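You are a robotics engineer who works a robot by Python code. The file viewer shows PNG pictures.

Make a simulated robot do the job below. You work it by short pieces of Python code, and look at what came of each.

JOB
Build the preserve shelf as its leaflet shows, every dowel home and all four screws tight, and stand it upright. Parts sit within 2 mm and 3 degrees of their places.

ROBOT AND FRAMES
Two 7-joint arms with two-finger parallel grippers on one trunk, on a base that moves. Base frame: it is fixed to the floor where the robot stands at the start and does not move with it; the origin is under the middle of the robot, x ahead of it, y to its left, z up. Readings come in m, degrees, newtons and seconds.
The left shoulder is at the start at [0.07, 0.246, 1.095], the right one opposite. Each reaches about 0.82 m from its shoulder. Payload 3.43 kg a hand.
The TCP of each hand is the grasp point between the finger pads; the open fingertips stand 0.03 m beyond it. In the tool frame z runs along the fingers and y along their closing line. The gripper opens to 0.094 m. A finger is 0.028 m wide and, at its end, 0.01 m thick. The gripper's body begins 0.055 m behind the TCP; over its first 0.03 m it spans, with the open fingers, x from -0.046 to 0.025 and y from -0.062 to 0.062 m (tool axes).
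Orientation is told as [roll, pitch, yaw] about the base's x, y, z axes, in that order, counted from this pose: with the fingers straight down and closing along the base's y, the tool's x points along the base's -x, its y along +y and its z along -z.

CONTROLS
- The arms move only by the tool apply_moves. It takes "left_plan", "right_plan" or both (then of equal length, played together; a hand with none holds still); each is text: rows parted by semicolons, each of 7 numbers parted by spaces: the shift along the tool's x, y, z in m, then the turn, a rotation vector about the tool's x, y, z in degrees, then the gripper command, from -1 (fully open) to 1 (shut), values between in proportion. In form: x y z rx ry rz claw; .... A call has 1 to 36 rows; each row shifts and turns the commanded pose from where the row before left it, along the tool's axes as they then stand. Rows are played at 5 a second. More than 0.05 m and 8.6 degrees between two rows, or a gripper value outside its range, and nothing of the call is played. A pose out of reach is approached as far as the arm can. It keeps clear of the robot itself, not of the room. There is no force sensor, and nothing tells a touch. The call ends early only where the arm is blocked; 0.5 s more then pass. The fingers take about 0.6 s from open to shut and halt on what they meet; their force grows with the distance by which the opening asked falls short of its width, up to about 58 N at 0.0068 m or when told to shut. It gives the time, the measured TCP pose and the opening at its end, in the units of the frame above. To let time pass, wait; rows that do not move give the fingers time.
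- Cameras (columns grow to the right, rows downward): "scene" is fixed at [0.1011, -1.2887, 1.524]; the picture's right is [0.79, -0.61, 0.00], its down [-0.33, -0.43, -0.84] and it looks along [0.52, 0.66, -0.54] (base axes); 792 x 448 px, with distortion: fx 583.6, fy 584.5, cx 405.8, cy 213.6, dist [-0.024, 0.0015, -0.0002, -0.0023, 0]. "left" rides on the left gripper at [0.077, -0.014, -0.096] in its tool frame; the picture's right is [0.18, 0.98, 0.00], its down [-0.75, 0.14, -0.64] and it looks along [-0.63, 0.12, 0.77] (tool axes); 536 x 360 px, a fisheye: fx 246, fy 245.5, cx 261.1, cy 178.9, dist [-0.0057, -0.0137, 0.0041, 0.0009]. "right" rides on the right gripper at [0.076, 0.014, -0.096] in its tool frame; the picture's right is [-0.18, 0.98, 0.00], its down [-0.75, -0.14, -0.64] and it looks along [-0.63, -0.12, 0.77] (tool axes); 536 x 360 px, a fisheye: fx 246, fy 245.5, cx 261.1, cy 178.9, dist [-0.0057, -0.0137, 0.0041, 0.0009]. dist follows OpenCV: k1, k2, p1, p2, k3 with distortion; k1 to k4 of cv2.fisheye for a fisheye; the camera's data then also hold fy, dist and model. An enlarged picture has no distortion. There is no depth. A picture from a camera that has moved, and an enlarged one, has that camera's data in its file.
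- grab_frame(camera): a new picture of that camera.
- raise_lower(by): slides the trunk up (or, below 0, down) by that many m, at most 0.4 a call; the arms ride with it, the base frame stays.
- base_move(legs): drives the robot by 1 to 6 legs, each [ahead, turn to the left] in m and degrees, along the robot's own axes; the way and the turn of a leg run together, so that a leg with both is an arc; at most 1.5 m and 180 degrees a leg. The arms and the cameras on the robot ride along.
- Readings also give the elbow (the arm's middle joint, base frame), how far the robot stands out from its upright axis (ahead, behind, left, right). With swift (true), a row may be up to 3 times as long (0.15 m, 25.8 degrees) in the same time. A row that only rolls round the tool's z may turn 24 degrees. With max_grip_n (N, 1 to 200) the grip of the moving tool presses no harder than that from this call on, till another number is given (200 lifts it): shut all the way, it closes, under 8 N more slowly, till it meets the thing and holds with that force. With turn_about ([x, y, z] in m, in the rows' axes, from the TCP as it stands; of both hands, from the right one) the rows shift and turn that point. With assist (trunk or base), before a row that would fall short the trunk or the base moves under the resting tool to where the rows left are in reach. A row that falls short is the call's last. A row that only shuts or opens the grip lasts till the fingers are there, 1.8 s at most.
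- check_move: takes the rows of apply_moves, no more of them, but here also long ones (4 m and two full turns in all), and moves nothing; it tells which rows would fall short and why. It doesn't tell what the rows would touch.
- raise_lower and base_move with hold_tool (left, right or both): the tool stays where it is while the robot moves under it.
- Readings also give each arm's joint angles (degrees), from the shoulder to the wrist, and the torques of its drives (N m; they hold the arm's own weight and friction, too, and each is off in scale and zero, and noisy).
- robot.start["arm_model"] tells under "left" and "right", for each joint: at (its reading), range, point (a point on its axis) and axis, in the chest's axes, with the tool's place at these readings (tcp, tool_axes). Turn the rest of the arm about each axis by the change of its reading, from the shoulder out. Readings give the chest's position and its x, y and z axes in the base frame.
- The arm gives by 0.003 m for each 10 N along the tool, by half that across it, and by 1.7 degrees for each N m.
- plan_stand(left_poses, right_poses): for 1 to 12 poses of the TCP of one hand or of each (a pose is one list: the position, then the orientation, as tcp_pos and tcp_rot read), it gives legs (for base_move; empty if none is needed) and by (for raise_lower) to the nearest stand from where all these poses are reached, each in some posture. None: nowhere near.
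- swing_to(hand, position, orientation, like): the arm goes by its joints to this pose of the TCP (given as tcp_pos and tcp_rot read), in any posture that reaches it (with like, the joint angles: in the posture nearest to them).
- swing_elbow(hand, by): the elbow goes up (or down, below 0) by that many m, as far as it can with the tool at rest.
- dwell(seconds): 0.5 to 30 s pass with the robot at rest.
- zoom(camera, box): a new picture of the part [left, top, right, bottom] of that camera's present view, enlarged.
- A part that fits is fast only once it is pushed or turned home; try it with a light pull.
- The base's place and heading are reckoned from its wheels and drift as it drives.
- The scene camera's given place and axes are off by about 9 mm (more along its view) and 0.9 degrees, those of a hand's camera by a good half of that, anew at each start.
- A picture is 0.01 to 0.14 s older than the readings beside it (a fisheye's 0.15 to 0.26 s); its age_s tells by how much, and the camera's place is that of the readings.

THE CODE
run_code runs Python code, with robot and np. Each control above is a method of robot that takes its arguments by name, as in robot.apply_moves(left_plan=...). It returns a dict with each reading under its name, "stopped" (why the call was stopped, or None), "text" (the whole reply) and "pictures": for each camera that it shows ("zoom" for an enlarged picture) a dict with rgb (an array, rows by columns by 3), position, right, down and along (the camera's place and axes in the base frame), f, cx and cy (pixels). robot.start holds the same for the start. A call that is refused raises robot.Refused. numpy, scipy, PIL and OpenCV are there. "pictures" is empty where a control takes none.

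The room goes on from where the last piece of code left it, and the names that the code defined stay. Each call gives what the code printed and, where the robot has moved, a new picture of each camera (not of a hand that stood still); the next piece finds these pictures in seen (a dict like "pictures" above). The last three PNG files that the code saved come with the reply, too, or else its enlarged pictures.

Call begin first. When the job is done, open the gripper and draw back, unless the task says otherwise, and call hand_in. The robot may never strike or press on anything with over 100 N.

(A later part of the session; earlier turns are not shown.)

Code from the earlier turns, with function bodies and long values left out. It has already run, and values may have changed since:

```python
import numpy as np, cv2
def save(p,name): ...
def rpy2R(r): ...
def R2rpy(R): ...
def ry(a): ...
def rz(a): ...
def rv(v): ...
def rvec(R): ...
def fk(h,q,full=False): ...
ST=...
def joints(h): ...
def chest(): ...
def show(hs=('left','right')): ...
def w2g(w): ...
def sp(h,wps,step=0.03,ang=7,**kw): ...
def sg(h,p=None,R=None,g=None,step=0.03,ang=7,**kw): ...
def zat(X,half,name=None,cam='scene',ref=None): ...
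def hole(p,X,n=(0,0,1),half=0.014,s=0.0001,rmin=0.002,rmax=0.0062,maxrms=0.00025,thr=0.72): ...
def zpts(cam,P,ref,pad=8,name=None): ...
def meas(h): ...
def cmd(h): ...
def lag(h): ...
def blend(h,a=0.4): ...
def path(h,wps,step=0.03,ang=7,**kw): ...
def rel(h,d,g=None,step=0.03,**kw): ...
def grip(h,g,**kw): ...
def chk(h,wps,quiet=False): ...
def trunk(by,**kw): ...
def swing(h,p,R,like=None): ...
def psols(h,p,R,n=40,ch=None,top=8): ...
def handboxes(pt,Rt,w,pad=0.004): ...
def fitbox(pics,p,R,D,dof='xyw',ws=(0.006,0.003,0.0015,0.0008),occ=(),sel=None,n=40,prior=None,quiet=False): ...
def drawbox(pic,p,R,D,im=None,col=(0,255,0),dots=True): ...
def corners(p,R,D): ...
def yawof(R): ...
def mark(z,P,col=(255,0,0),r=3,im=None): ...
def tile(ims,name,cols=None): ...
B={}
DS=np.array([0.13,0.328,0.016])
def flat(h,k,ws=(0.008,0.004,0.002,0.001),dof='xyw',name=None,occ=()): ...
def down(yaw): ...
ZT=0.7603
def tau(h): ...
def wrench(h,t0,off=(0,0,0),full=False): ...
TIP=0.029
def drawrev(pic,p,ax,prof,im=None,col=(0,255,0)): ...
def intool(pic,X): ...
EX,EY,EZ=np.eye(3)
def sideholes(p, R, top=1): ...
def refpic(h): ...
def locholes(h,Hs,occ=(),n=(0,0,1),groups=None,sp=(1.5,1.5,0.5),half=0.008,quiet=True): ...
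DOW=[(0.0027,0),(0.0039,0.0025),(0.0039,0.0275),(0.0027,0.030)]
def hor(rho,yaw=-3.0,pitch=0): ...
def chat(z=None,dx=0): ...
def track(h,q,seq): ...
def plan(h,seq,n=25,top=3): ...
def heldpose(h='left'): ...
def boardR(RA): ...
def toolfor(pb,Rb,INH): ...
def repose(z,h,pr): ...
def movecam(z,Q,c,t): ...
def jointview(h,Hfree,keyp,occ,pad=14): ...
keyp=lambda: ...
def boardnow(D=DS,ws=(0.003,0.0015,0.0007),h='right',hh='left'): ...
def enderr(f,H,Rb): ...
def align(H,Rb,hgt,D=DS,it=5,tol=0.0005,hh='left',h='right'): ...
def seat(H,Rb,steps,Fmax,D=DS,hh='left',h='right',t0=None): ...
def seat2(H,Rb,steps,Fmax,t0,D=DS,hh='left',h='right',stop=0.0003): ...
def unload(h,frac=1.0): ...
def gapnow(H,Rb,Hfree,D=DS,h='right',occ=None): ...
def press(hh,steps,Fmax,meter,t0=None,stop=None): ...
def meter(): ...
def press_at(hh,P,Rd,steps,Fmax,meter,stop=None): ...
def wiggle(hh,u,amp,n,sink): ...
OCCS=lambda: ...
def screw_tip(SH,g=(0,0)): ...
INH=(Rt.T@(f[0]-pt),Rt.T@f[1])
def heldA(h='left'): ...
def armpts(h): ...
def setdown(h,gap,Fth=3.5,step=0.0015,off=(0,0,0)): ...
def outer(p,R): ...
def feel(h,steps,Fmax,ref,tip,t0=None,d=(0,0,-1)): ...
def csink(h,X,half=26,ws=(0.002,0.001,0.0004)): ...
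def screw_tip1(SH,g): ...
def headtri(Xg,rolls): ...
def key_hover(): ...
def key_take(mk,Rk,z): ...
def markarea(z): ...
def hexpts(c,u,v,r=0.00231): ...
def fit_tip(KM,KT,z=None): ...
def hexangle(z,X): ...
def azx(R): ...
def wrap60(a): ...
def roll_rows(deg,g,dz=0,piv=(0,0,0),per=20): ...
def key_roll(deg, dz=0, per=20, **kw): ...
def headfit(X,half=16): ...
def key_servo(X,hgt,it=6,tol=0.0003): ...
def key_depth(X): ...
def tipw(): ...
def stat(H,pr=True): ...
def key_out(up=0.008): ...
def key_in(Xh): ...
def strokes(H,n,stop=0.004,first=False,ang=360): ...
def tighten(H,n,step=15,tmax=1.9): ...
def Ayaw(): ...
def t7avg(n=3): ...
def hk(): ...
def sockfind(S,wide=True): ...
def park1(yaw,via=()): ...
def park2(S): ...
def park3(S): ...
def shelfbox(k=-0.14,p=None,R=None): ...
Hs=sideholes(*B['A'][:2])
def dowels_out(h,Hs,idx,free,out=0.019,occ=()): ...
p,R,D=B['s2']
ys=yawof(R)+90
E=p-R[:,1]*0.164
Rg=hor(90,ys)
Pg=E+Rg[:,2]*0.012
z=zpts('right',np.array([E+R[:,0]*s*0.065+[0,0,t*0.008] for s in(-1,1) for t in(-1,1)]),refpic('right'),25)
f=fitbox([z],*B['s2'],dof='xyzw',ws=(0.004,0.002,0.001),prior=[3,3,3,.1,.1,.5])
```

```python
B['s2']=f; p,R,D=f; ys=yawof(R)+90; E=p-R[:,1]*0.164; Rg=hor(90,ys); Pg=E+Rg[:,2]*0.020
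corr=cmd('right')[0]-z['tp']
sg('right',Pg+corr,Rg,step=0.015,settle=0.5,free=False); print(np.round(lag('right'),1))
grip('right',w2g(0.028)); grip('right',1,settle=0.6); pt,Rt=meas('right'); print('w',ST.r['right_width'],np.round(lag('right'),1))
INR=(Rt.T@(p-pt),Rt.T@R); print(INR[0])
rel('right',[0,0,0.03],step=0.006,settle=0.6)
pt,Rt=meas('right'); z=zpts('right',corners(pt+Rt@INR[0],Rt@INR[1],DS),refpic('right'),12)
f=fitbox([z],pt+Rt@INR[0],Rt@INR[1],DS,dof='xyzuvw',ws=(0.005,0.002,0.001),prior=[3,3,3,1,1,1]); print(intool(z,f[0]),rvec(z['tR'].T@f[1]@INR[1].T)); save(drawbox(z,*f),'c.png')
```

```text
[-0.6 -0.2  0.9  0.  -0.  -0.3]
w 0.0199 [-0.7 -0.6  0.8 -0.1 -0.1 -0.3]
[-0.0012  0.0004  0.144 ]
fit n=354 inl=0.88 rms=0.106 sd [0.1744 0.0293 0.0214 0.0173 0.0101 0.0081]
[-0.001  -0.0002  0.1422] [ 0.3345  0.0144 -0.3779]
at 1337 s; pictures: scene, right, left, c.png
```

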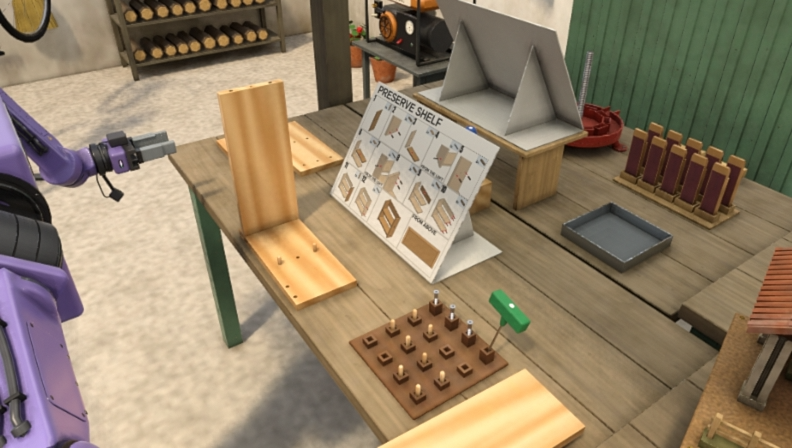

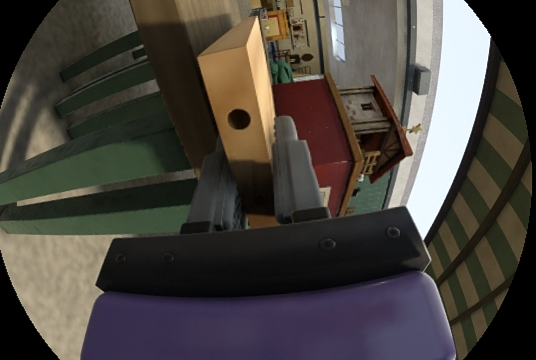

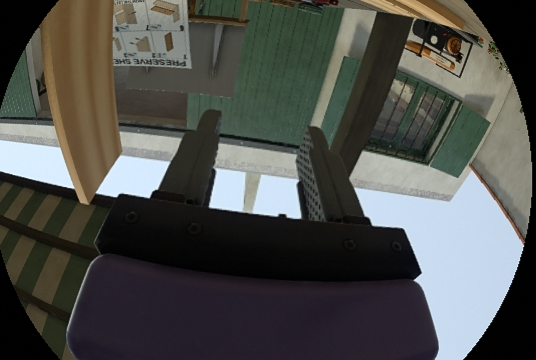

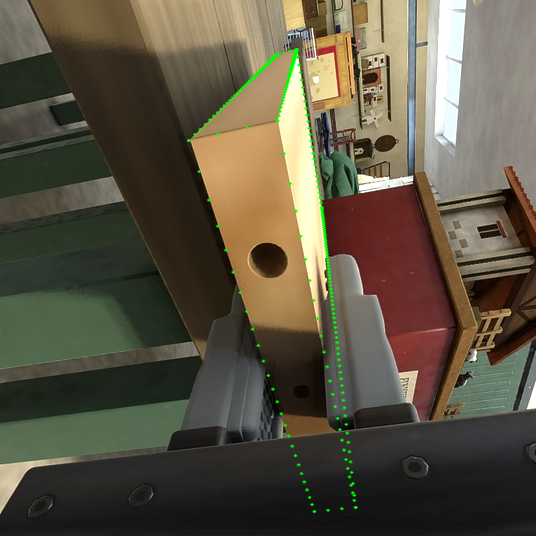

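```python
INR=(intool(z,f[0]),z['tR'].T@f[1])
trunk(0.09)
src='''
def boxpts(p,R,D,s=0.02):
    ax=[np.linspace(-d/2,d/2,max(2,int(np.ceil(d/s))+1)) for d in D]; G=np.stack(np.meshgrid(*ax),-1).reshape(-1,3); return p+G@R.T
def boxdist(P,b):
    p,R,D=b; q=np.abs((P-p)@R)-np.array(D)/2; return (np.linalg.norm(np.maximum(q,0),axis=1)+np.minimum(q.max(1),0)).min()
def obst():
    return {'table':(np.array([0.462+0.4,-0.39,ZT-0.02]),rz(-3.4),[0.8,1.34,0.04]),
     'key':(np.array([0.67,-0.845,0.83]),rz(-3.6),[0.05,0.10,0.15]),
     'tray':(np.array([0.586,-0.75,0.79]),rz(-3.6),[0.19,0.19,0.056]),
     'leaf':(np.array([0.825,-0.405,0.885]),rz(-3.4),[0.21,0.45,0.28]),
     'nbr':(np.array([0.85,-1.45,0.95]),rz(-3.4),[0.8,0.6,0.4])}
def sweep(p0,R0_,wps,bodies,extra={},skip=()):
    O=dict(obst(),**extra); out={k:9 for k in O if k not in skip}; p,R=p0,R0_
    for w in wps:
        p1=p if w[0] is None else np.array(w[0]); R1=R if w[1] is None else w[1]; v=rvec(R.T@R1); n=int(max(np.linalg.norm(v)/5,np.linalg.norm(p1-p)/0.02))+1
        for t in np.arange(1,n+1)/n:
            pt=p+(p1-p)*t; Rt=R@rv(v*t); P=np.concatenate([boxpts(pt+Rt@b[0],Rt@b[1],b[2]) for b in bodies])
            for k in out: out[k]=min(out[k],boxdist(P,O[k]))
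        p,R=p1,R1
    print('clear',{k:round(float(v),3) for k,v in out.items()}); return min(out.values())
'''
open('lib27.py','w').write(src); exec(src)
W=[(np.array([0.37,-0.935,0.97]),hor(90,-3,0)),(np.array([0.44,-0.94,1.07]),hor(90,0,15)),(np.array([0.48,-0.92,1.18]),hor(90,0,55)),(np.array([0.48,-0.88,1.25]),hor(90,0,90)),(np.array([0.51,-0.72,1.22]),down(-45)),(np.array([0.53,-0.58,1.17]),down(-4.5))]
sweep(*cmd('right'),W,[(INR[0],INR[1],DS)],{'s1':shelfbox()}); chk('right',W)
```

```text
chest [0.0117, -0.4274, 1.2517]
clear {'table': 0.103, 'key': 0.004, 'tray': 0.061, 'leaf': 0.112, 'nbr': 0.109, 's1': 0.314}
every row is in reach
at 1339 s; pictures: scene, right, left
```

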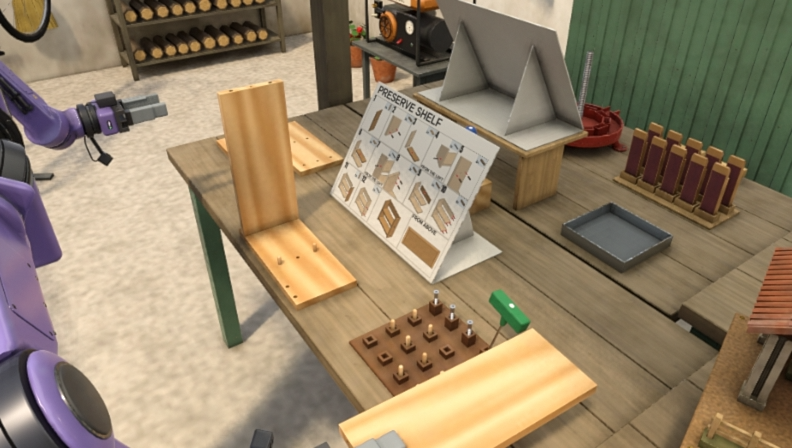

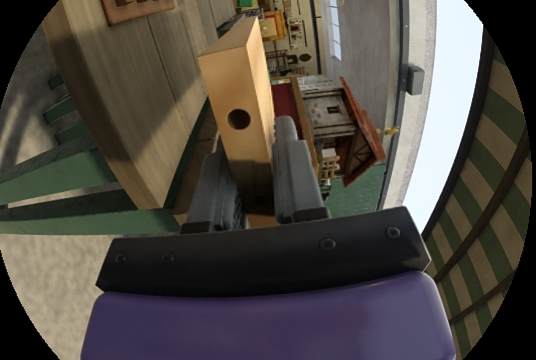

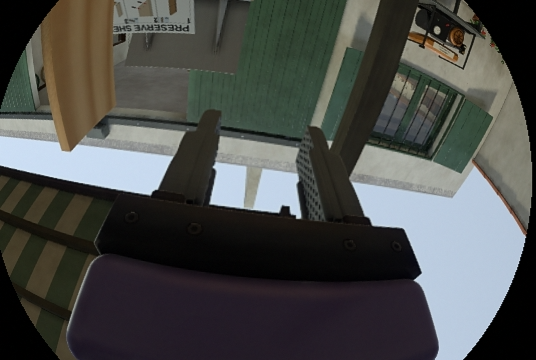

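```python
p,R=cmd('right')
W=[(p+[-0.005,-0.025,0.01],None),(p+[0.005,-0.025,0.08],None),(np.array([0.43,-0.955,1.09]),hor(90,-4,10)),(np.array([0.47,-0.94,1.22]),hor(90,-3,50)),(np.array([0.48,-0.88,1.25]),hor(90,0,90)),(np.array([0.51,-0.72,1.22]),down(-45)),(np.array([0.53,-0.58,1.17]),down(-4.5))]
sweep(*W[0][:1],R,W[1:],[(INR[0],INR[1],DS)],{'s1':shelfbox()})
if chk('right',W):
    path('right',W[:3],ang=5); show(['right'])
    if not ST.bad: path('right',W[3:],ang=5,settle=0.6); show(['right'])
```

```text
clear {'table': 0.103, 'key': 0.032, 'tray': 0.061, 'leaf': 0.112, 'nbr': 0.081, 's1': 0.314}
every row is in reach
right [0.4294, -0.9543, 1.0899] [80.2, 0.0, -94.1] w 0.0199 q [155.5, 36.1, -47.2, 125.7, 147.4, -83.9, -57.8] el [0.1754, -0.8651, 1.4447]
base [0.0083, -0.4287, -1.9] chest [0.0116, -0.4275, 1.2513] t 1341.7
right [0.5258, -0.5807, 1.1716] [0.4, 0.0, -4.7] w 0.0199 q [154.6, -8.9, 10.0, 92.1, 24.4, -72.0, 33.5] el [0.2214, -0.6322, 1.4971]
base [0.0083, -0.4287, -1.9] chest [0.0111, -0.427, 1.2506] t 1350.8
at 1351 s; pictures: scene, right, left
```

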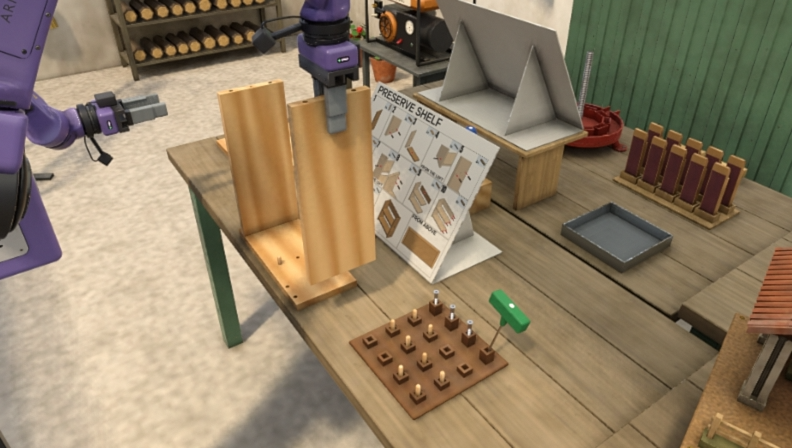

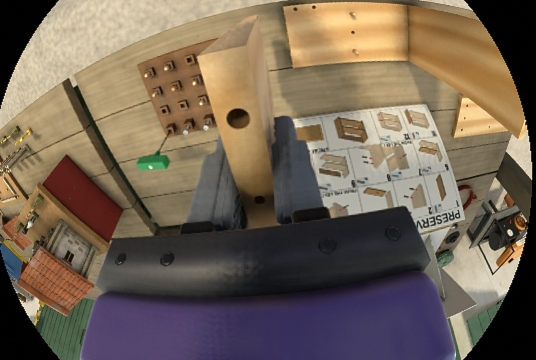

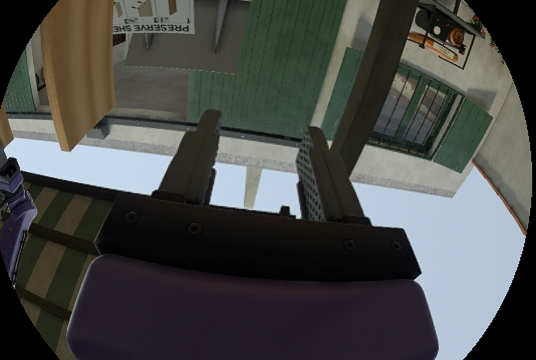

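```python
pt,Rt=meas('right')
if (Rt@INR[1])[0,0]<0: INR=(INR[0],INR[1]@ry(180))
print(INR[0],rvec(Rt@INR[1]@boardR(B['A'][1]).T),'INH',INH[0],rvec(hor(0,0)@INH[1]@boardR(np.eye(3)).T))
yA=yawof(B['A'][1]); Rb=boardR(B['A'][1]); Hm=Hs[3]
pr_,Rr_=toolfor(Hm+[0,0,0.164+0.055],Rb,INR)
sg('right',pr_,Rr_,step=0.02,settle=0.6); show(['right'])
pl_,Rl_=toolfor(Hm+[0,0,0.164+0.055],Rb,INH); Rl_=hor(0,yA); print(pl_)
sp('left',[(np.array([0.41,-0.15,0.98]),Rl_,w2g(0.05)),(pl_-Rl_[:,2]*0.105,None)],settle=0.6); show(['left'])
pt,Rt=meas('right'); hp=(pt+Rt@INR[0],Rt@INR[1])
z=zpts('left',corners(*hp,DS),refpic('left'),12)
f=fitbox([z],*hp,DS,dof='xyzuvw',ws=(0.008,0.004,0.002,0.001),prior=[5,5,2,.5,.5,.5],occ=handboxes(pt,Rt,0.02)); print((f[0]-hp[0])*1000,rvec(f[1]@hp[1].T)); save(drawbox(z,*f),'c.png')
```

```text
[-0.001  -0.0002  0.1422] [ 0.0955 -0.3915  0.2297] INH [-0.0328  0.0026  0.0201] [ 0.1519 -0.1416  0.0232]
right [0.5364, -0.3888, 1.1364] [0.3, 0.3, -4.8] w 0.0199 q [134.6, -15.0, 35.8, 68.1, 6.3, -79.9, 67.6] el [0.2877, -0.5947, 1.4309]
base [0.0083, -0.4287, -1.9] chest [0.0094, -0.4277, 1.2529] t 1354.0
[ 0.5181 -0.3907  0.9625]
left [0.4144, -0.3822, 0.9612] [166.8, -89.7, -171.2] w 0.0502 q [27.8, 36.5, 88.2, 119.0, -96.1, 103.1, -114.8] el [0.2095, -0.0409, 1.027]
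base [0.0083, -0.4287, -1.9] chest [0.0095, -0.4264, 1.2507] t 1357.8
fit n=180 inl=0.94 rms=0.082 sd [0.2178 0.0114 0.8235 0.0106 0.1734 0.0084]
[-34.535   -0.7182  -0.0041] [ 0.1958 -0.2346  1.613 ]
at 1358 s; pictures: scene, right, left, c.png
```

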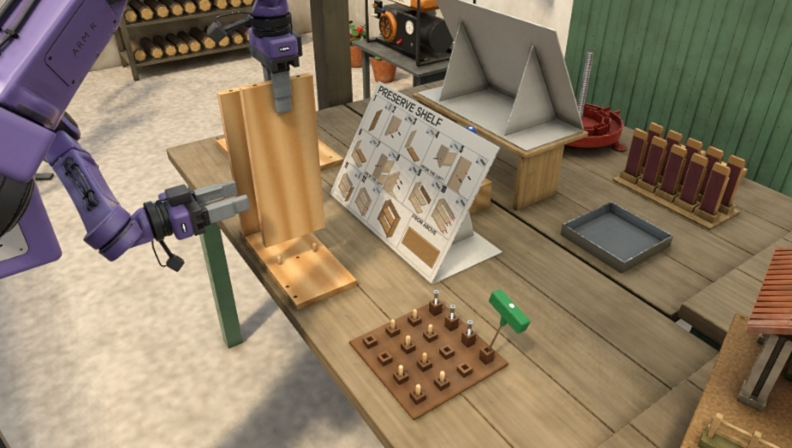

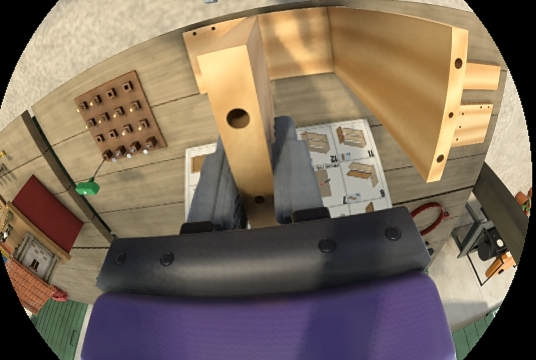

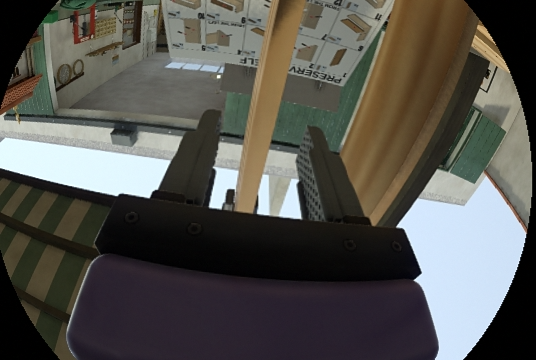

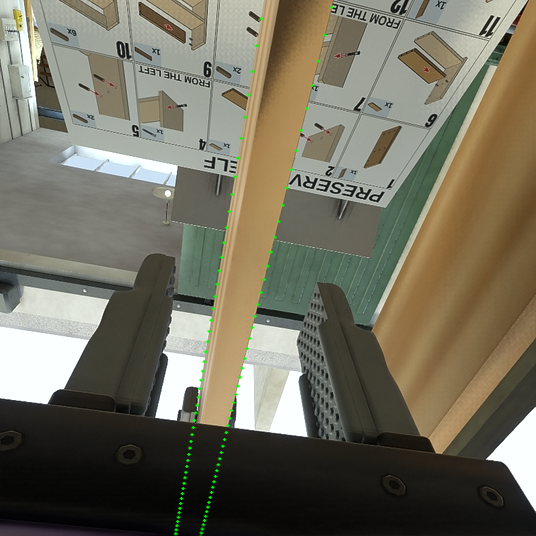

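```python
f=fitbox([z],*hp,DS,dof='yu',ws=(0.004,0.002,0.001),occ=handboxes(pt,Rt,0.02)); print((f[0]-hp[0])*1000,rvec(f[1]@hp[1].T),'in tool',intool(z,f[0]))
t=intool(z,f[0]); im=drawbox(z,*f)
sg('left',cmd('left')[0]+z['tR']@np.array([t[0]+0.033,t[1],t[2]-0.020]),step=0.015,settle=0.6,free=False)
z=zpts('left',corners(*hp,DS),refpic('left'),12)
f=fitbox([z],*f,dof='yu',ws=(0.003,0.002,0.001),occ=handboxes(pt,Rt,0.02)); print((f[0]-hp[0])*1000,rvec(f[1]@hp[1].T),'in tool',intool(z,f[0]),rvec(z['tR'].T@f[1]@INH[1].T))
tile([im,drawbox(z,*f)],'a.png')
```

```text
fit n=210 inl=0.64 rms=0.148 sd [0.0184 0.0134]
[ 0.     -0.1968  0.    ] [ 0.391 -0.     0.   ] in tool [-0.0324  0.0031  0.1231]
fit n=112 inl=0.54 rms=0.129 sd [0.0343 0.0228]
[ 0.     -0.6215  0.    ] [ 0.5884 -0.      0.    ] in tool [-0.0307 -0.0007  0.0192] [-0.0386  0.3405  0.4972]
at 1360 s; pictures: scene, left, a.png
```

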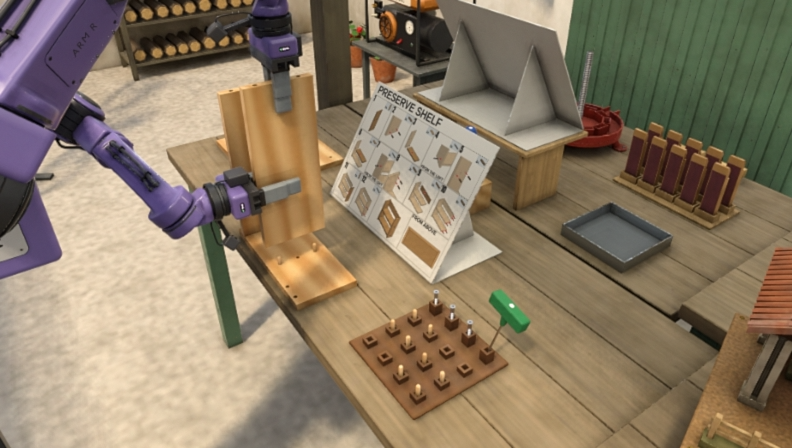

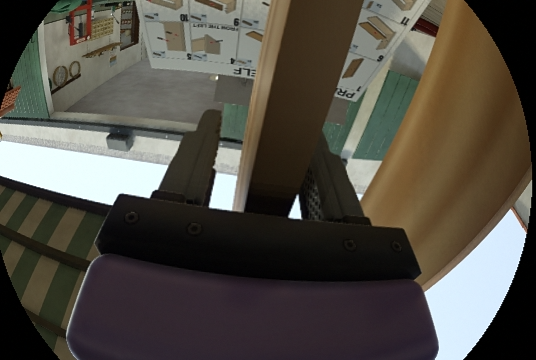

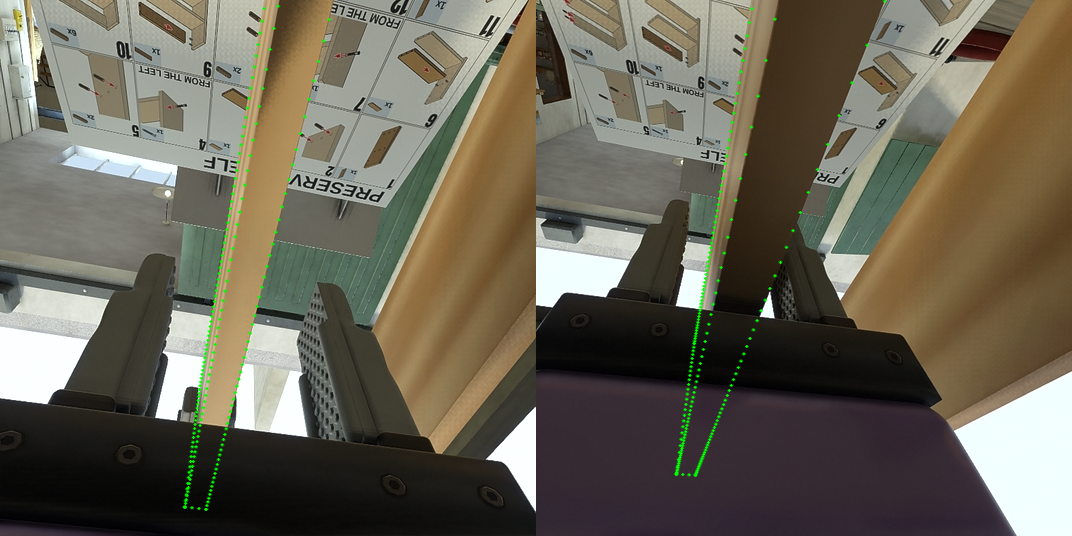

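```python
grip('left',w2g(0.028)); grip('left',1,settle=0.6); print('w',ST.r['left_width'],np.round(lag('left'),1),np.round(lag('right'),1))
assert 0.018<ST.r['left_width']<0.022
pt,Rt=meas('right'); hp=(pt+Rt@INR[0],Rt@INR[1]); pt,Rt=meas('left'); INH=(Rt.T@(hp[0]-pt),Rt.T@hp[1]); print(INH[0])
grip('right',w2g(0.03)); grip('right',w2g(0.05),settle=0.5)
p,R=cmd('right')
W=[(p+[0,0,0.075],None,None,0.02),(np.array([0.52,-0.60,1.20]),down(10),-1),(np.array([0.52,-0.66,1.02]),rpy2R([0,-20,55])),(np.array([0.53,-0.60,0.92]),rpy2R([0,-48,86])),(np.array([0.525,-0.53,0.865]),None)]
sp('right',W,settle=0.6); show()
```

```text
w 0.02 [-0.6 -0.6 -1.2 -0.2  0.   0.1] [ 0.9 -0.6 -0.6 -0.2  0.1 -0.2]
[-0.0328 -0.0002  0.0197]
left [0.5162, -0.3859, 0.963] [115.8, -89.9, -120.3] w 0.02 q [39.2, 33.1, 91.2, 107.1, -79.2, 91.4, -105.3] el [0.2554, -0.0553, 1.0512]
right [0.5246, -0.5307, 0.8664] [-0.3, -47.9, 86.4] w 0.0935 q [77.2, 39.0, 64.5, 81.7, -22.7, -37.9, -80.5] el [0.299, -0.8449, 1.1872]
base [0.0083, -0.4287, -1.9] chest [0.0091, -0.4278, 1.2517] t 1371.1
at 1371 s; pictures: scene, right, left
```

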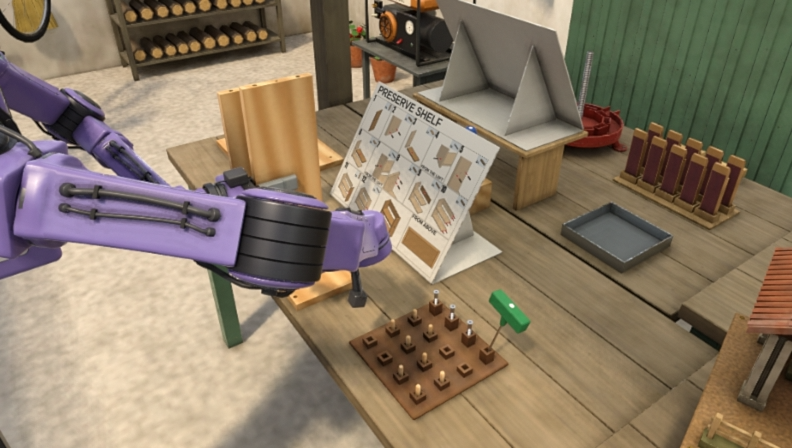

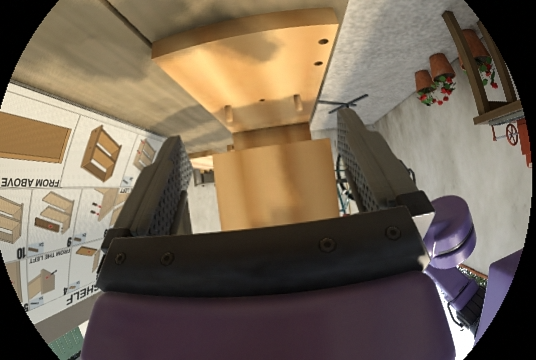

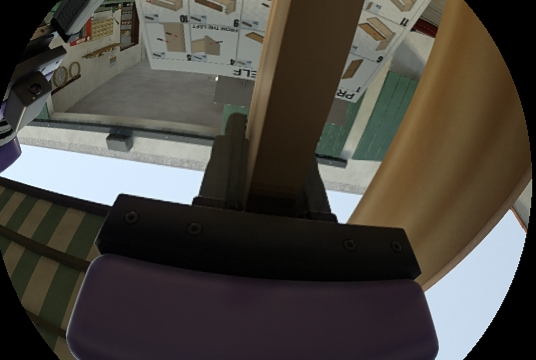

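```python
hp=heldpose(); OCC=[shelfbox(),(hp[0],hp[1],DS)]
im0=flat('right','A',occ=OCC,ws=(0.005,0.003,0.0015,0.0008)); Hs=sideholes(*B['A'][:2]); Hm=Hs[3]; Rb=boardR(B['A'][1]); yA=yawof(B['A'][1])
DOCC=[(Hs[k]+[0,0,0.0095],np.eye(3),np.array([0.008,0.008,0.019])) for k in (2,4)]
OCC=[shelfbox()]+DOCC
VP=locholes('right',Hs[[0,1,3]],OCC,quiet=False,sp=(1.5,1.5,0.7))
KP=np.array([Hm+Rb[:,0]*s*0.068+[0,0,t] for s in(-1,1) for t in(0,0.12)])
f=boardnow(ws=(0.005,0.003,0.0015,0.0007)); e,r=enderr(f,Hm,Rb); print(e*1000,r)
im=drawbox(ST.z,*f)
for k in (2,4): im=drawrev(ST.z,Hs[k]+[0,0,0.019],-EZ,DOW,im,(255,0,0))
tile([im0,im],'a.png')
```

```text
fit n=257 inl=0.97 rms=0.104 sd [0.0136 0.0275 0.0088]
A [ 0.538  -0.3715  0.7683] yaw -4.56 
holes 3 of 3 corr [ 0.0563  0.0956 -0.1365 -0.0365  0.0169 -0.0224] maxres 0.01
[-1.9412  1.3342 55.1506] [0.2398 0.1986 0.4333]
at 1371 s; pictures: a.png
```

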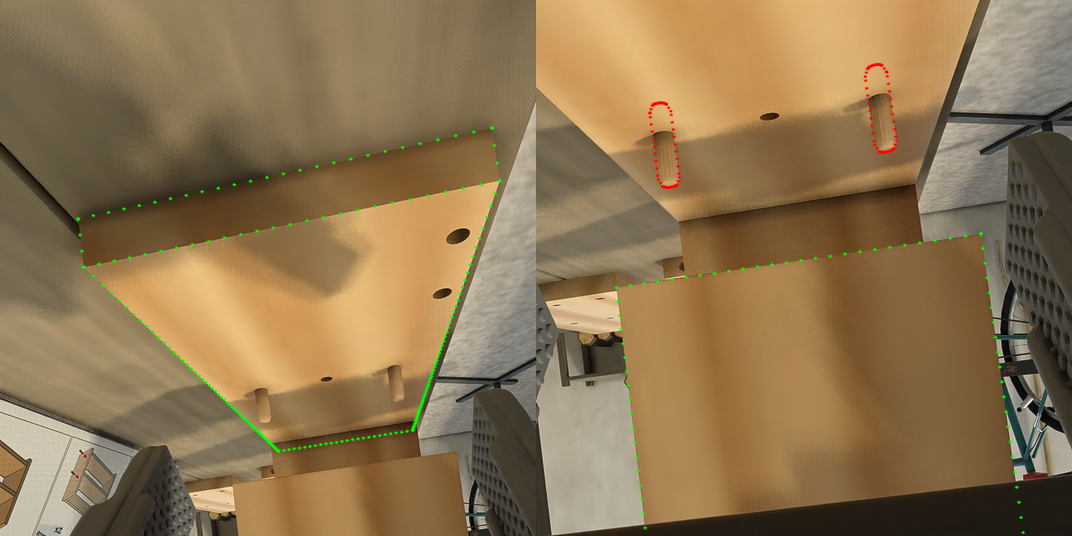

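```python
KP=np.array([Hm+Rb[:,0]*s*0.068+[0,0,t] for s in(-1,1) for t in(0,0.11)])
e=align(Hm,Rb,0.0215,it=6)
im=drawbox(ST.z,*ST.f)
if np.linalg.norm(e[:2])<0.0008:
    t0=seat(Hm,Rb,[0.003,0.003,0.003],12)
tile([im,drawbox(ST.z,*ST.f)],'a.png')
```

```text
err [-1.9   1.38 33.62] [0.23 0.21 0.43]
  err [-0.63  0.25 -1.23] [0.11 0.15 0.77]
  err [-1.18 -0.33 -0.24] [ 0.12  0.29 -0.33]
  err [ 0.54 -0.28  1.  ] [-0.21  0.07  0.26]
  err [-0.33  0.65 -0.54] [ 0.13 -0.07 -0.76]
  err [-0.08  0.47 -0.05] [ 0.31 -0.03  0.48]
  cmd -3.0 end [ 0.31  0.67 18.12] [ 0.82 -0.2   0.09] F [-0.2 -0.1 -0. ] lag [-0.3 -0.4  0.8 -0.2 -0.4 -0. ]
  cmd -6.0 end [ 0.69  0.49 16.36] [0.24 0.05 0.61] F [-1.5  0.7  1.3] lag [-0.3 -0.5 -0.5 -0.3 -0.4 -0.1]
  cmd -9.0 end [ 1.12  0.79 15.56] [ 0.96 -0.51  0.04] F [0.6 0.1 6.1] lag [ 0.6  0.3 -3.6 -0.2 -0.  -0.1]
at 1382 s; pictures: scene, left, a.png
```

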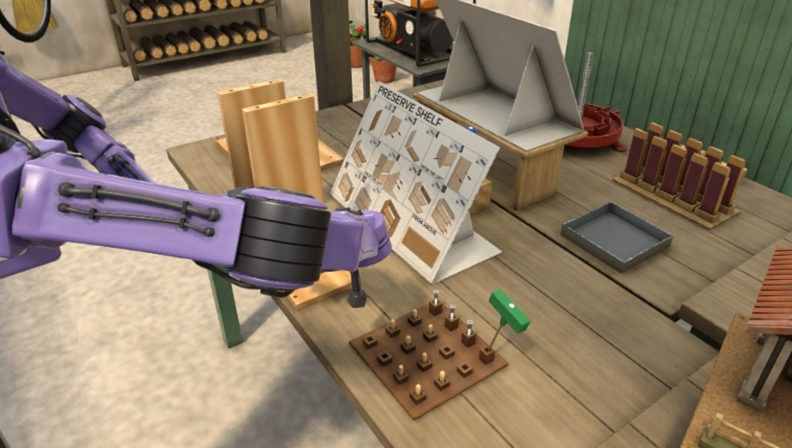

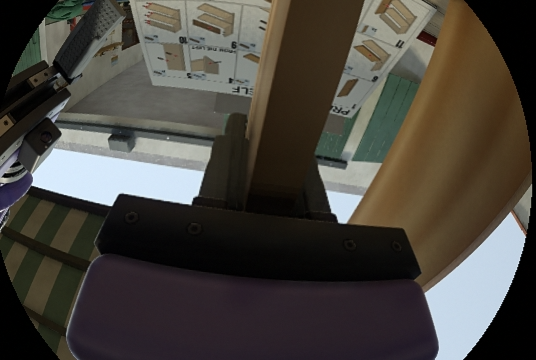

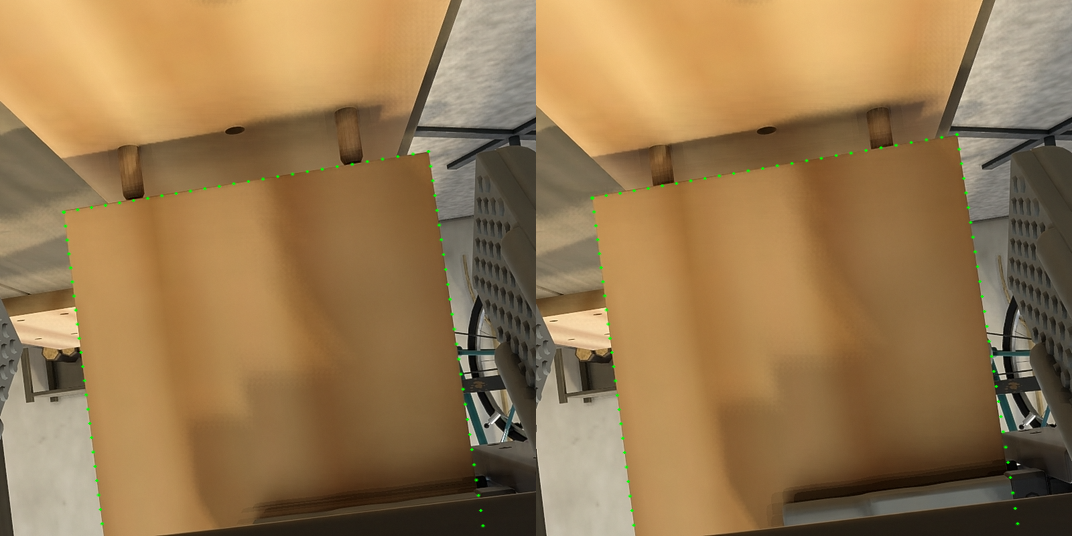

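```python
seat2(Hm,Rb,[0.004,0.004,0.003,0.003,0.003],21,t0)
save(drawbox(ST.z,*ST.f),'c.png'); print(heldpose()[0]-ST.f[0])
```

```text
end [ 1.66  0.17 13.43] [ 0.26 -0.33  0.18] F [ 0.7  2.7 14.2] lag [-0.3 -0.7 -5.4 -0.9  0.6 -0.1]
  end [ 2.19  0.07 11.65] [ 0.22 -0.19  0.13] F [ 1.   3.3 20.2] lag [-0.1 -1.1 -8.2 -1.1  0.8 -0.1]
  end [ 2.38  0.06 10.52] [ 0.29 -0.12  0.25] F [ 1.2  3.6 23.1] lag [ -0.7  -0.4 -10.3  -1.1   0.9  -0. ]
[-0.0007  0.0005  0.0014]
at 1385 s; pictures: scene, left, c.png
```

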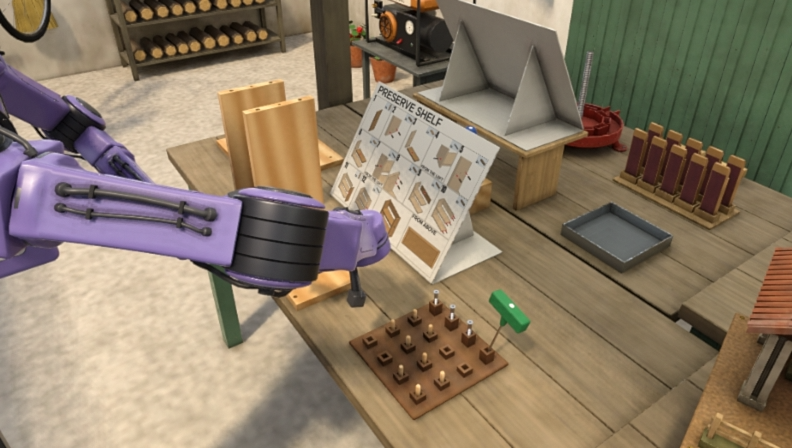

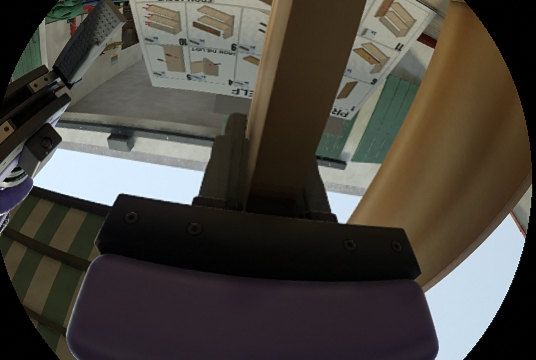

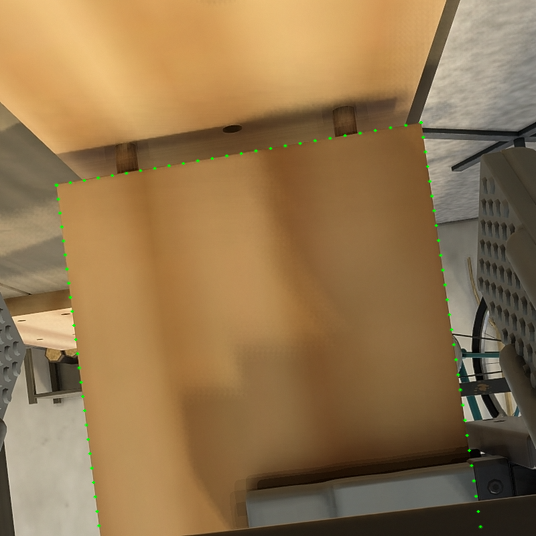

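```python
Ptop=ST.f[0]-ST.f[1][:,1]*0.164; zL0=meas('left')[0][2]; gap0=0.0105; tL0=t0.copy(); print(Ptop)
W=[(np.array([0.53,-0.60,0.92]),None),(np.array([0.52,-0.66,1.02]),rpy2R([0,-20,55]),1),(np.array([0.52,-0.60,1.19]),down(10)),(Ptop+[0,0,TIP+0.04],down(yA)),(Ptop+[0,0,TIP+0.008],None,None,0.012)]
sp('right',W,settle=0.6); show()
hp=heldpose(); z=zpts('right',np.array([Ptop+Rb[:,0]*s*0.068+[0,t*0.01,0] for s in(-1,1) for t in (-1,1)]),refpic('right'),14)
f=fitbox([z],*ST.f,dof='xy',ws=(0.004,0.002,0.001,0.0005)); Pt=f[0]-f[1][:,1]*0.164; print((Pt-Ptop)*1000,intool(z,Pt)*1000); save(drawbox(z,*f),'c.png')
```

```text
[ 0.5382 -0.3911  1.1148]
left [0.5186, -0.3882, 0.9183] [-141.9, -89.2, 137.1] w 0.02 q [37.7, 30.0, 88.8, 98.1, -82.5, 89.6, -97.3] el [0.2504, -0.0709, 1.0412]
right [0.5384, -0.3899, 1.1513] [-0.1, -0.5, -4.6] w 0.0 q [135.2, -14.8, 36.1, 66.5, 6.6, -82.3, 68.0] el [0.2854, -0.5938, 1.43]
base [0.0083, -0.4287, -1.9] chest [0.0079, -0.4268, 1.2513] t 1392.8
fit n=376 inl=0.47 rms=0.153 sd [0.0376 0.0474]
[-1.453  2.463  0.   ] [ 2.5241  2.227  36.3914]
at 1393 s; pictures: scene, right, left, c.png
```

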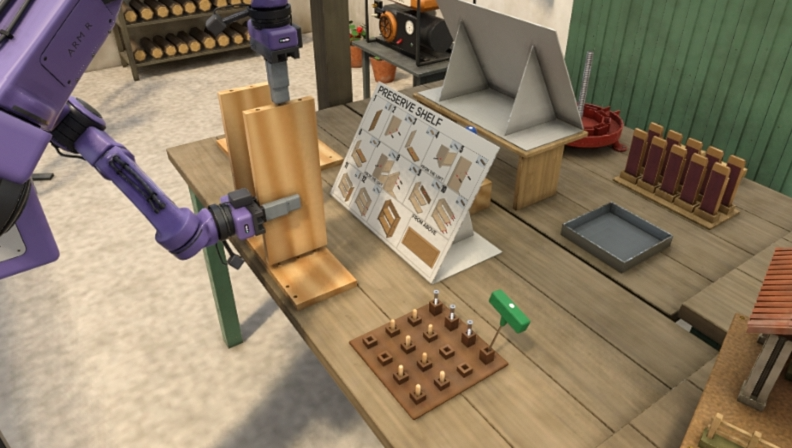

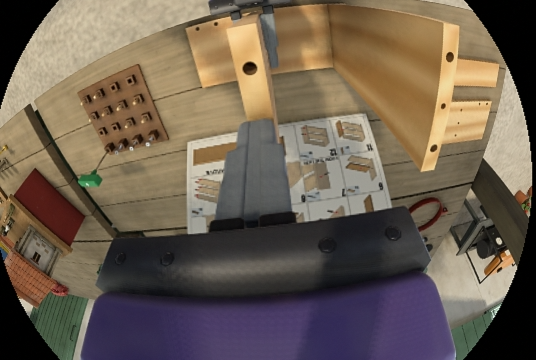

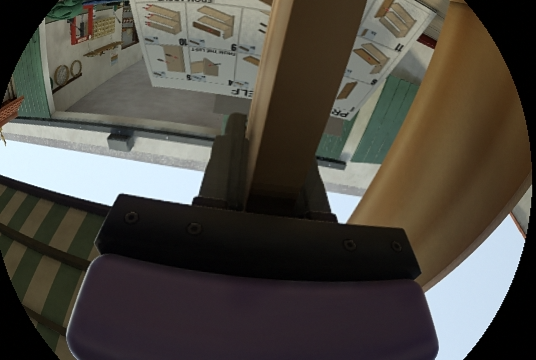

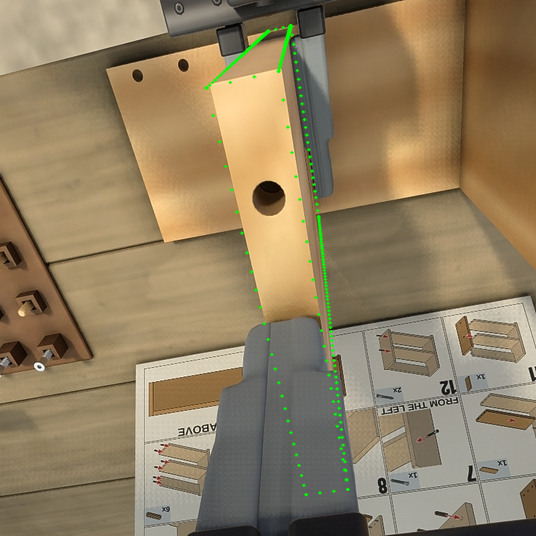

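```python
rel('right',[-0.0015,0.003,0],free=False,settle=0.5)
def meter():
    zl=meas('left')[0][2]; return 'gapL %.1f gapR %.1f lagL %s'%((zl-zL0+gap0)*1000,(meas('right')[0][2]-TIP-1.1043)*1000,np.round(lag('left'),1))
tR0=tau('right')
press('right',[0.008,0.006,0.005,0.004,0.003],36,meter,t0=tR0)
```

```text
F [0.2 0.1 1. ] lag [ 0.4 -0.  -2.2  0.   0.3  0. ] gapL 10.0 gapR 12.7 lagL [-1.4 -0.6 -9.9 -1.1  0.9 -0.1]
  F [-0.4 -0.3 12. ] lag [ 0.6 -0.4 -6.6 -0.   0.3  0. ] gapL 8.6 gapR 11.0 lagL [-1.3 -1.2 -8.5 -1.1  0.8 -0.1]
  F [-1.9 -0.3 21.1] lag [ 0.5  0.1 -9.8 -0.2  0.2  0.1] gapL 7.3 gapR 9.2 lagL [-1.2 -1.  -7.2 -1.1  0.7 -0.2]
  F [-1.3  0.5 28.4] lag [  0.2   0.1 -13.4  -0.3   0.3   0.1] gapL 7.2 gapR 8.9 lagL [-0.8 -0.9 -7.  -1.1  0.8  0. ]
  F [-3.1 -0.3 33.9] lag [  0.2  -1.  -16.4  -0.2   0.2   0. ] gapL 6.8 gapR 8.8 lagL [-1.2 -2.  -6.7 -1.1  0.7 -0.1]
at 1401 s; pictures: scene, right, left
```

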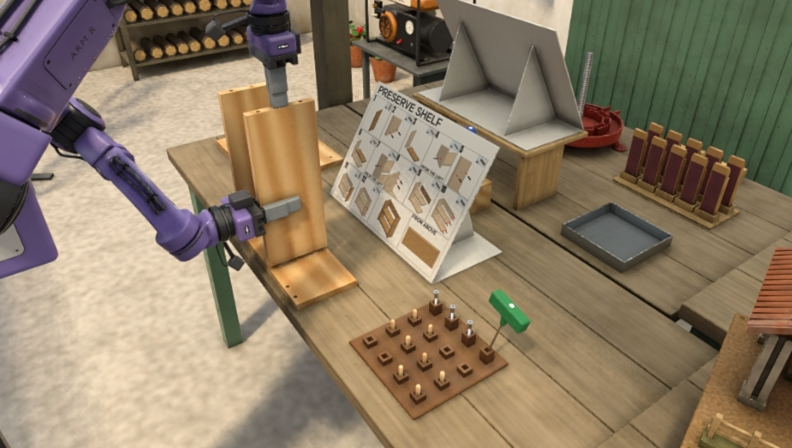

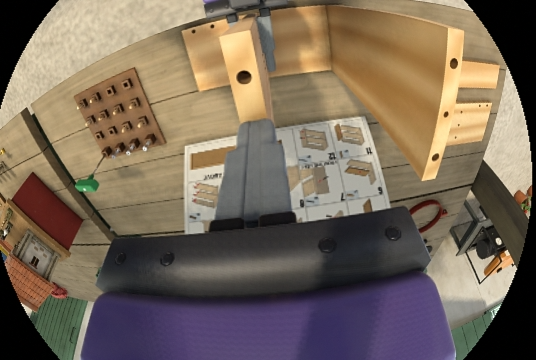

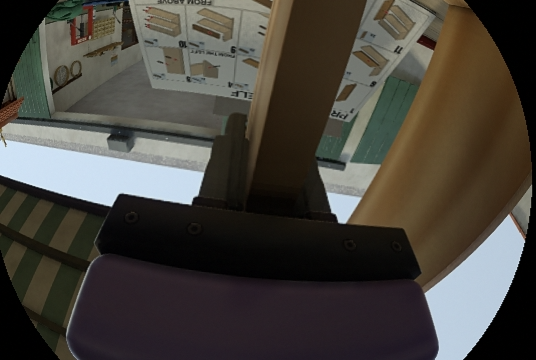

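```python
def keep(h,l): 
    d=lag(h)[2]+l
    if abs(d)>0.7: rel(h,[0,0,-np.clip(d,-5,5)/1000],step=0.002,free=False)
ux=Rb[:,0]
for k in range(5):
    keep('left',10); keep('right',18)
    wiggle('right',ux,0.004,2,0.0003); print(meter(),'lagR',np.round(lag('right'),1),'FR',np.round(wrench('right',tR0,(0,0,TIP)),0))
    if ST.bad or meas('left')[0][2]-zL0+gap0<0.0003: break
z=zat(Hm+[0,0,0.005],42); save(z,'c.png')
```

```text
gapL 3.7 gapR 5.8 lagL [-0.6 -0.9 -6.9 -1.1  0.8 -0.1] lagR [  1.5   1.3 -16.8  -0.3   0.3   0. ] FR [-2.  0. 34.]
gapL 1.9 gapR 4.0 lagL [-0.  -1.1 -8.2 -1.   0.9  0. ] lagR [  1.2  -0.4 -16.7  -0.1   0.4   0.1] FR [-1. -1. 34.]
gapL 1.6 gapR 2.9 lagL [-0.4 -1.3 -9.7 -1.1  0.8 -0. ] lagR [  1.5  -0.4 -17.3  -0.2   0.4   0.1] FR [-2. -1. 37.]
gapL -0.6 gapR 1.5 lagL [-0.  -1.1 -7.5 -1.1  0.9 -0. ] lagR [  2.7  -0.2 -17.2  -0.2   0.5   0.2] FR [-0. -0. 34.]
at 1421 s; pictures: scene, right, left, c.png
```

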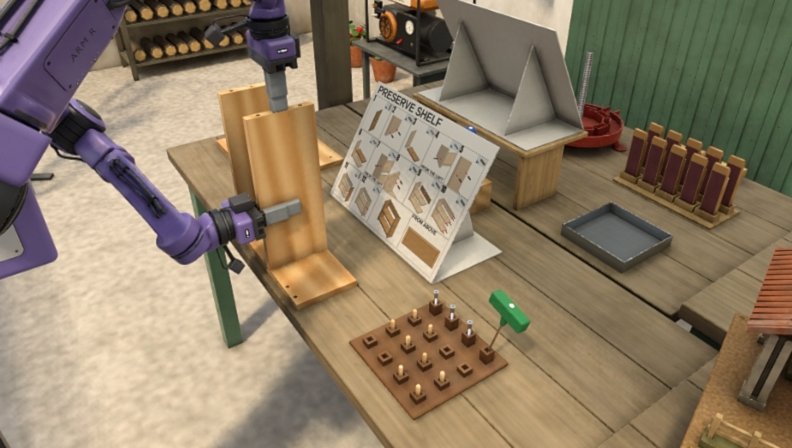

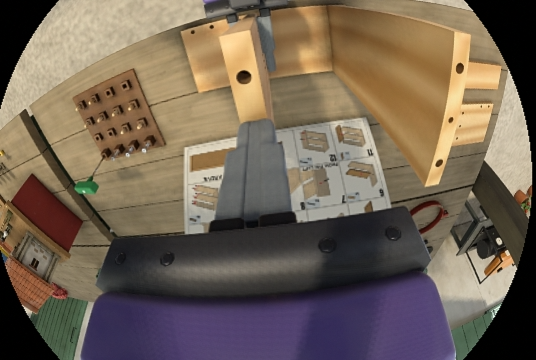

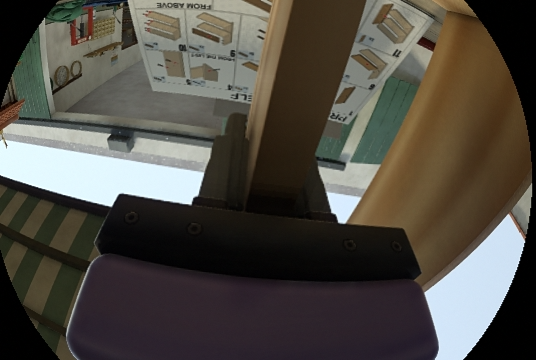

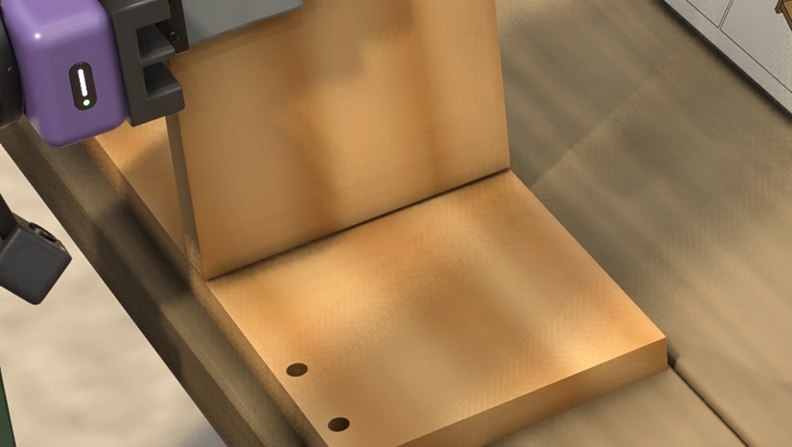

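```python
ims=[]
for k in range(3):
    keep('left',10); keep('right',18.5)
    wiggle('right',ux,0.004,2,0.0002); print(meter(),'lagR',np.round(lag('right'),1),'FR',np.round(wrench('right',tR0,(0,0,TIP)),0))
    ims.append(zat(Hm+[0,-0.008,0.0],36)['rgb'][100:330])
    if ST.bad: break
tile(ims,'a.png',1)
```

```text
gapL -0.7 gapR 1.0 lagL [-0.7 -1.1 -9.9 -1.1  0.8 -0.1] lagR [  1.6  -0.4 -17.1  -0.2   0.5   0.2] FR [-2. -1. 33.]
gapL -1.4 gapR 1.4 lagL [-0.6 -1.5 -9.2 -1.2  0.4 -0. ] lagR [  0.3   0.4 -19.3  -0.2   0.4   0.2] FR [-0. -1. 37.]
gapL -1.7 gapR 1.6 lagL [-1.5 -1.6 -9.7 -1.2  0.3  0.1] lagR [  0.2   0.6 -19.   -0.2   0.5   0.2] FR [ 1. -1. 34.]
at 1436 s; pictures: scene, left, a.png
```

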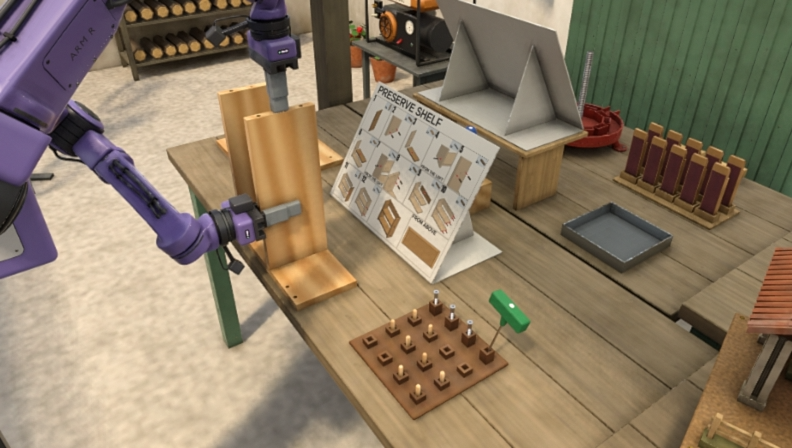

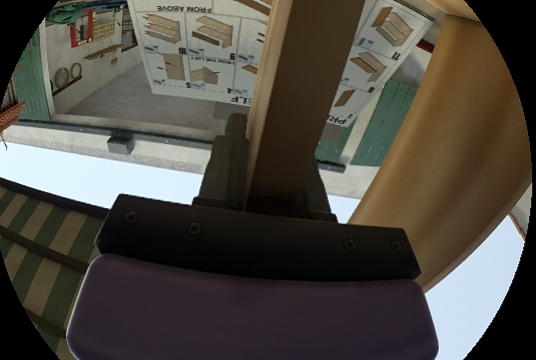

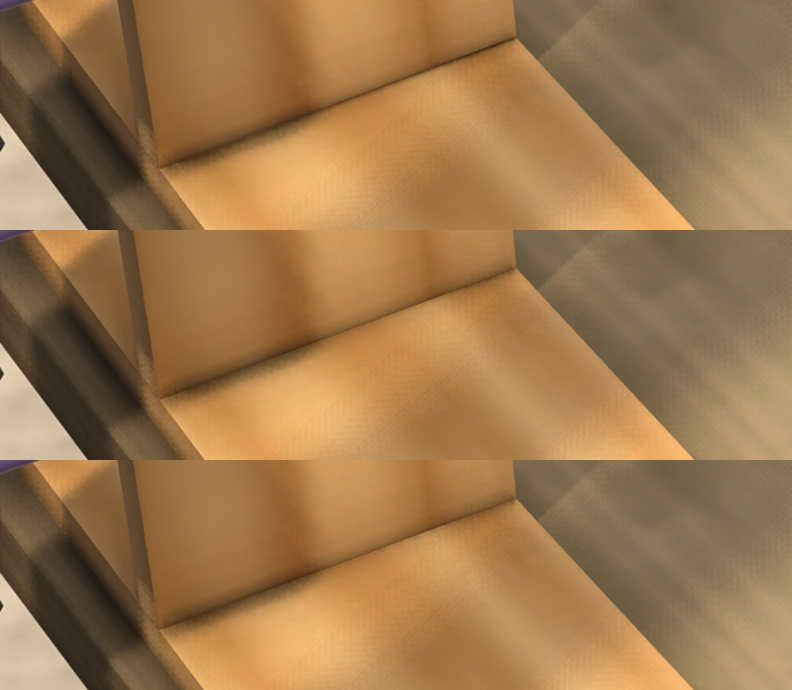

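```python
unload('left'); unload('right'); rel('right',[0,0,0.03],step=0.01)
grip('left',w2g(0.032),settle=0.5); blend('left',1.0)
sg('right',[0.535,-0.33,1.19],down(yA),-1,settle=0.6)
def endholes(k):
    p,R,D=shelfbox(k); c=p-R[:,1]*0.164; return np.array([c+R[:,0]*s for s in(-0.04,0,0.04)])
EH=np.r_[endholes(0),endholes(-0.14)]
z=zpts('right',EH,refpic('right'),30)
im=mark(z,EH)
for X in EH:
    o=hole(z,X,half=0.012); print(None if o is None else (np.round((o['X']-X)*1000,2),round(o['r']*1000,2)))
save(im,'c.png')
```

```text
unloaded [ 0.5  0.4  0.6 -0.3 -0.1 -0.1]
unloaded [-1.8 -0.6 -0.3  0.1 -0.2 -0. ]
(array([0.5 , 1.06, 0.  ]), np.float64(3.99))
(array([0.45, 0.96, 0.  ]), np.float64(2.53))
(array([0.48, 0.86, 0.  ]), np.float64(4.01))
(array([1.11, 0.65, 0.  ]), np.float64(4.0))
(array([0.98, 0.66, 0.  ]), np.float64(2.55))
None
at 1445 s; pictures: scene, right, left, c.png
```

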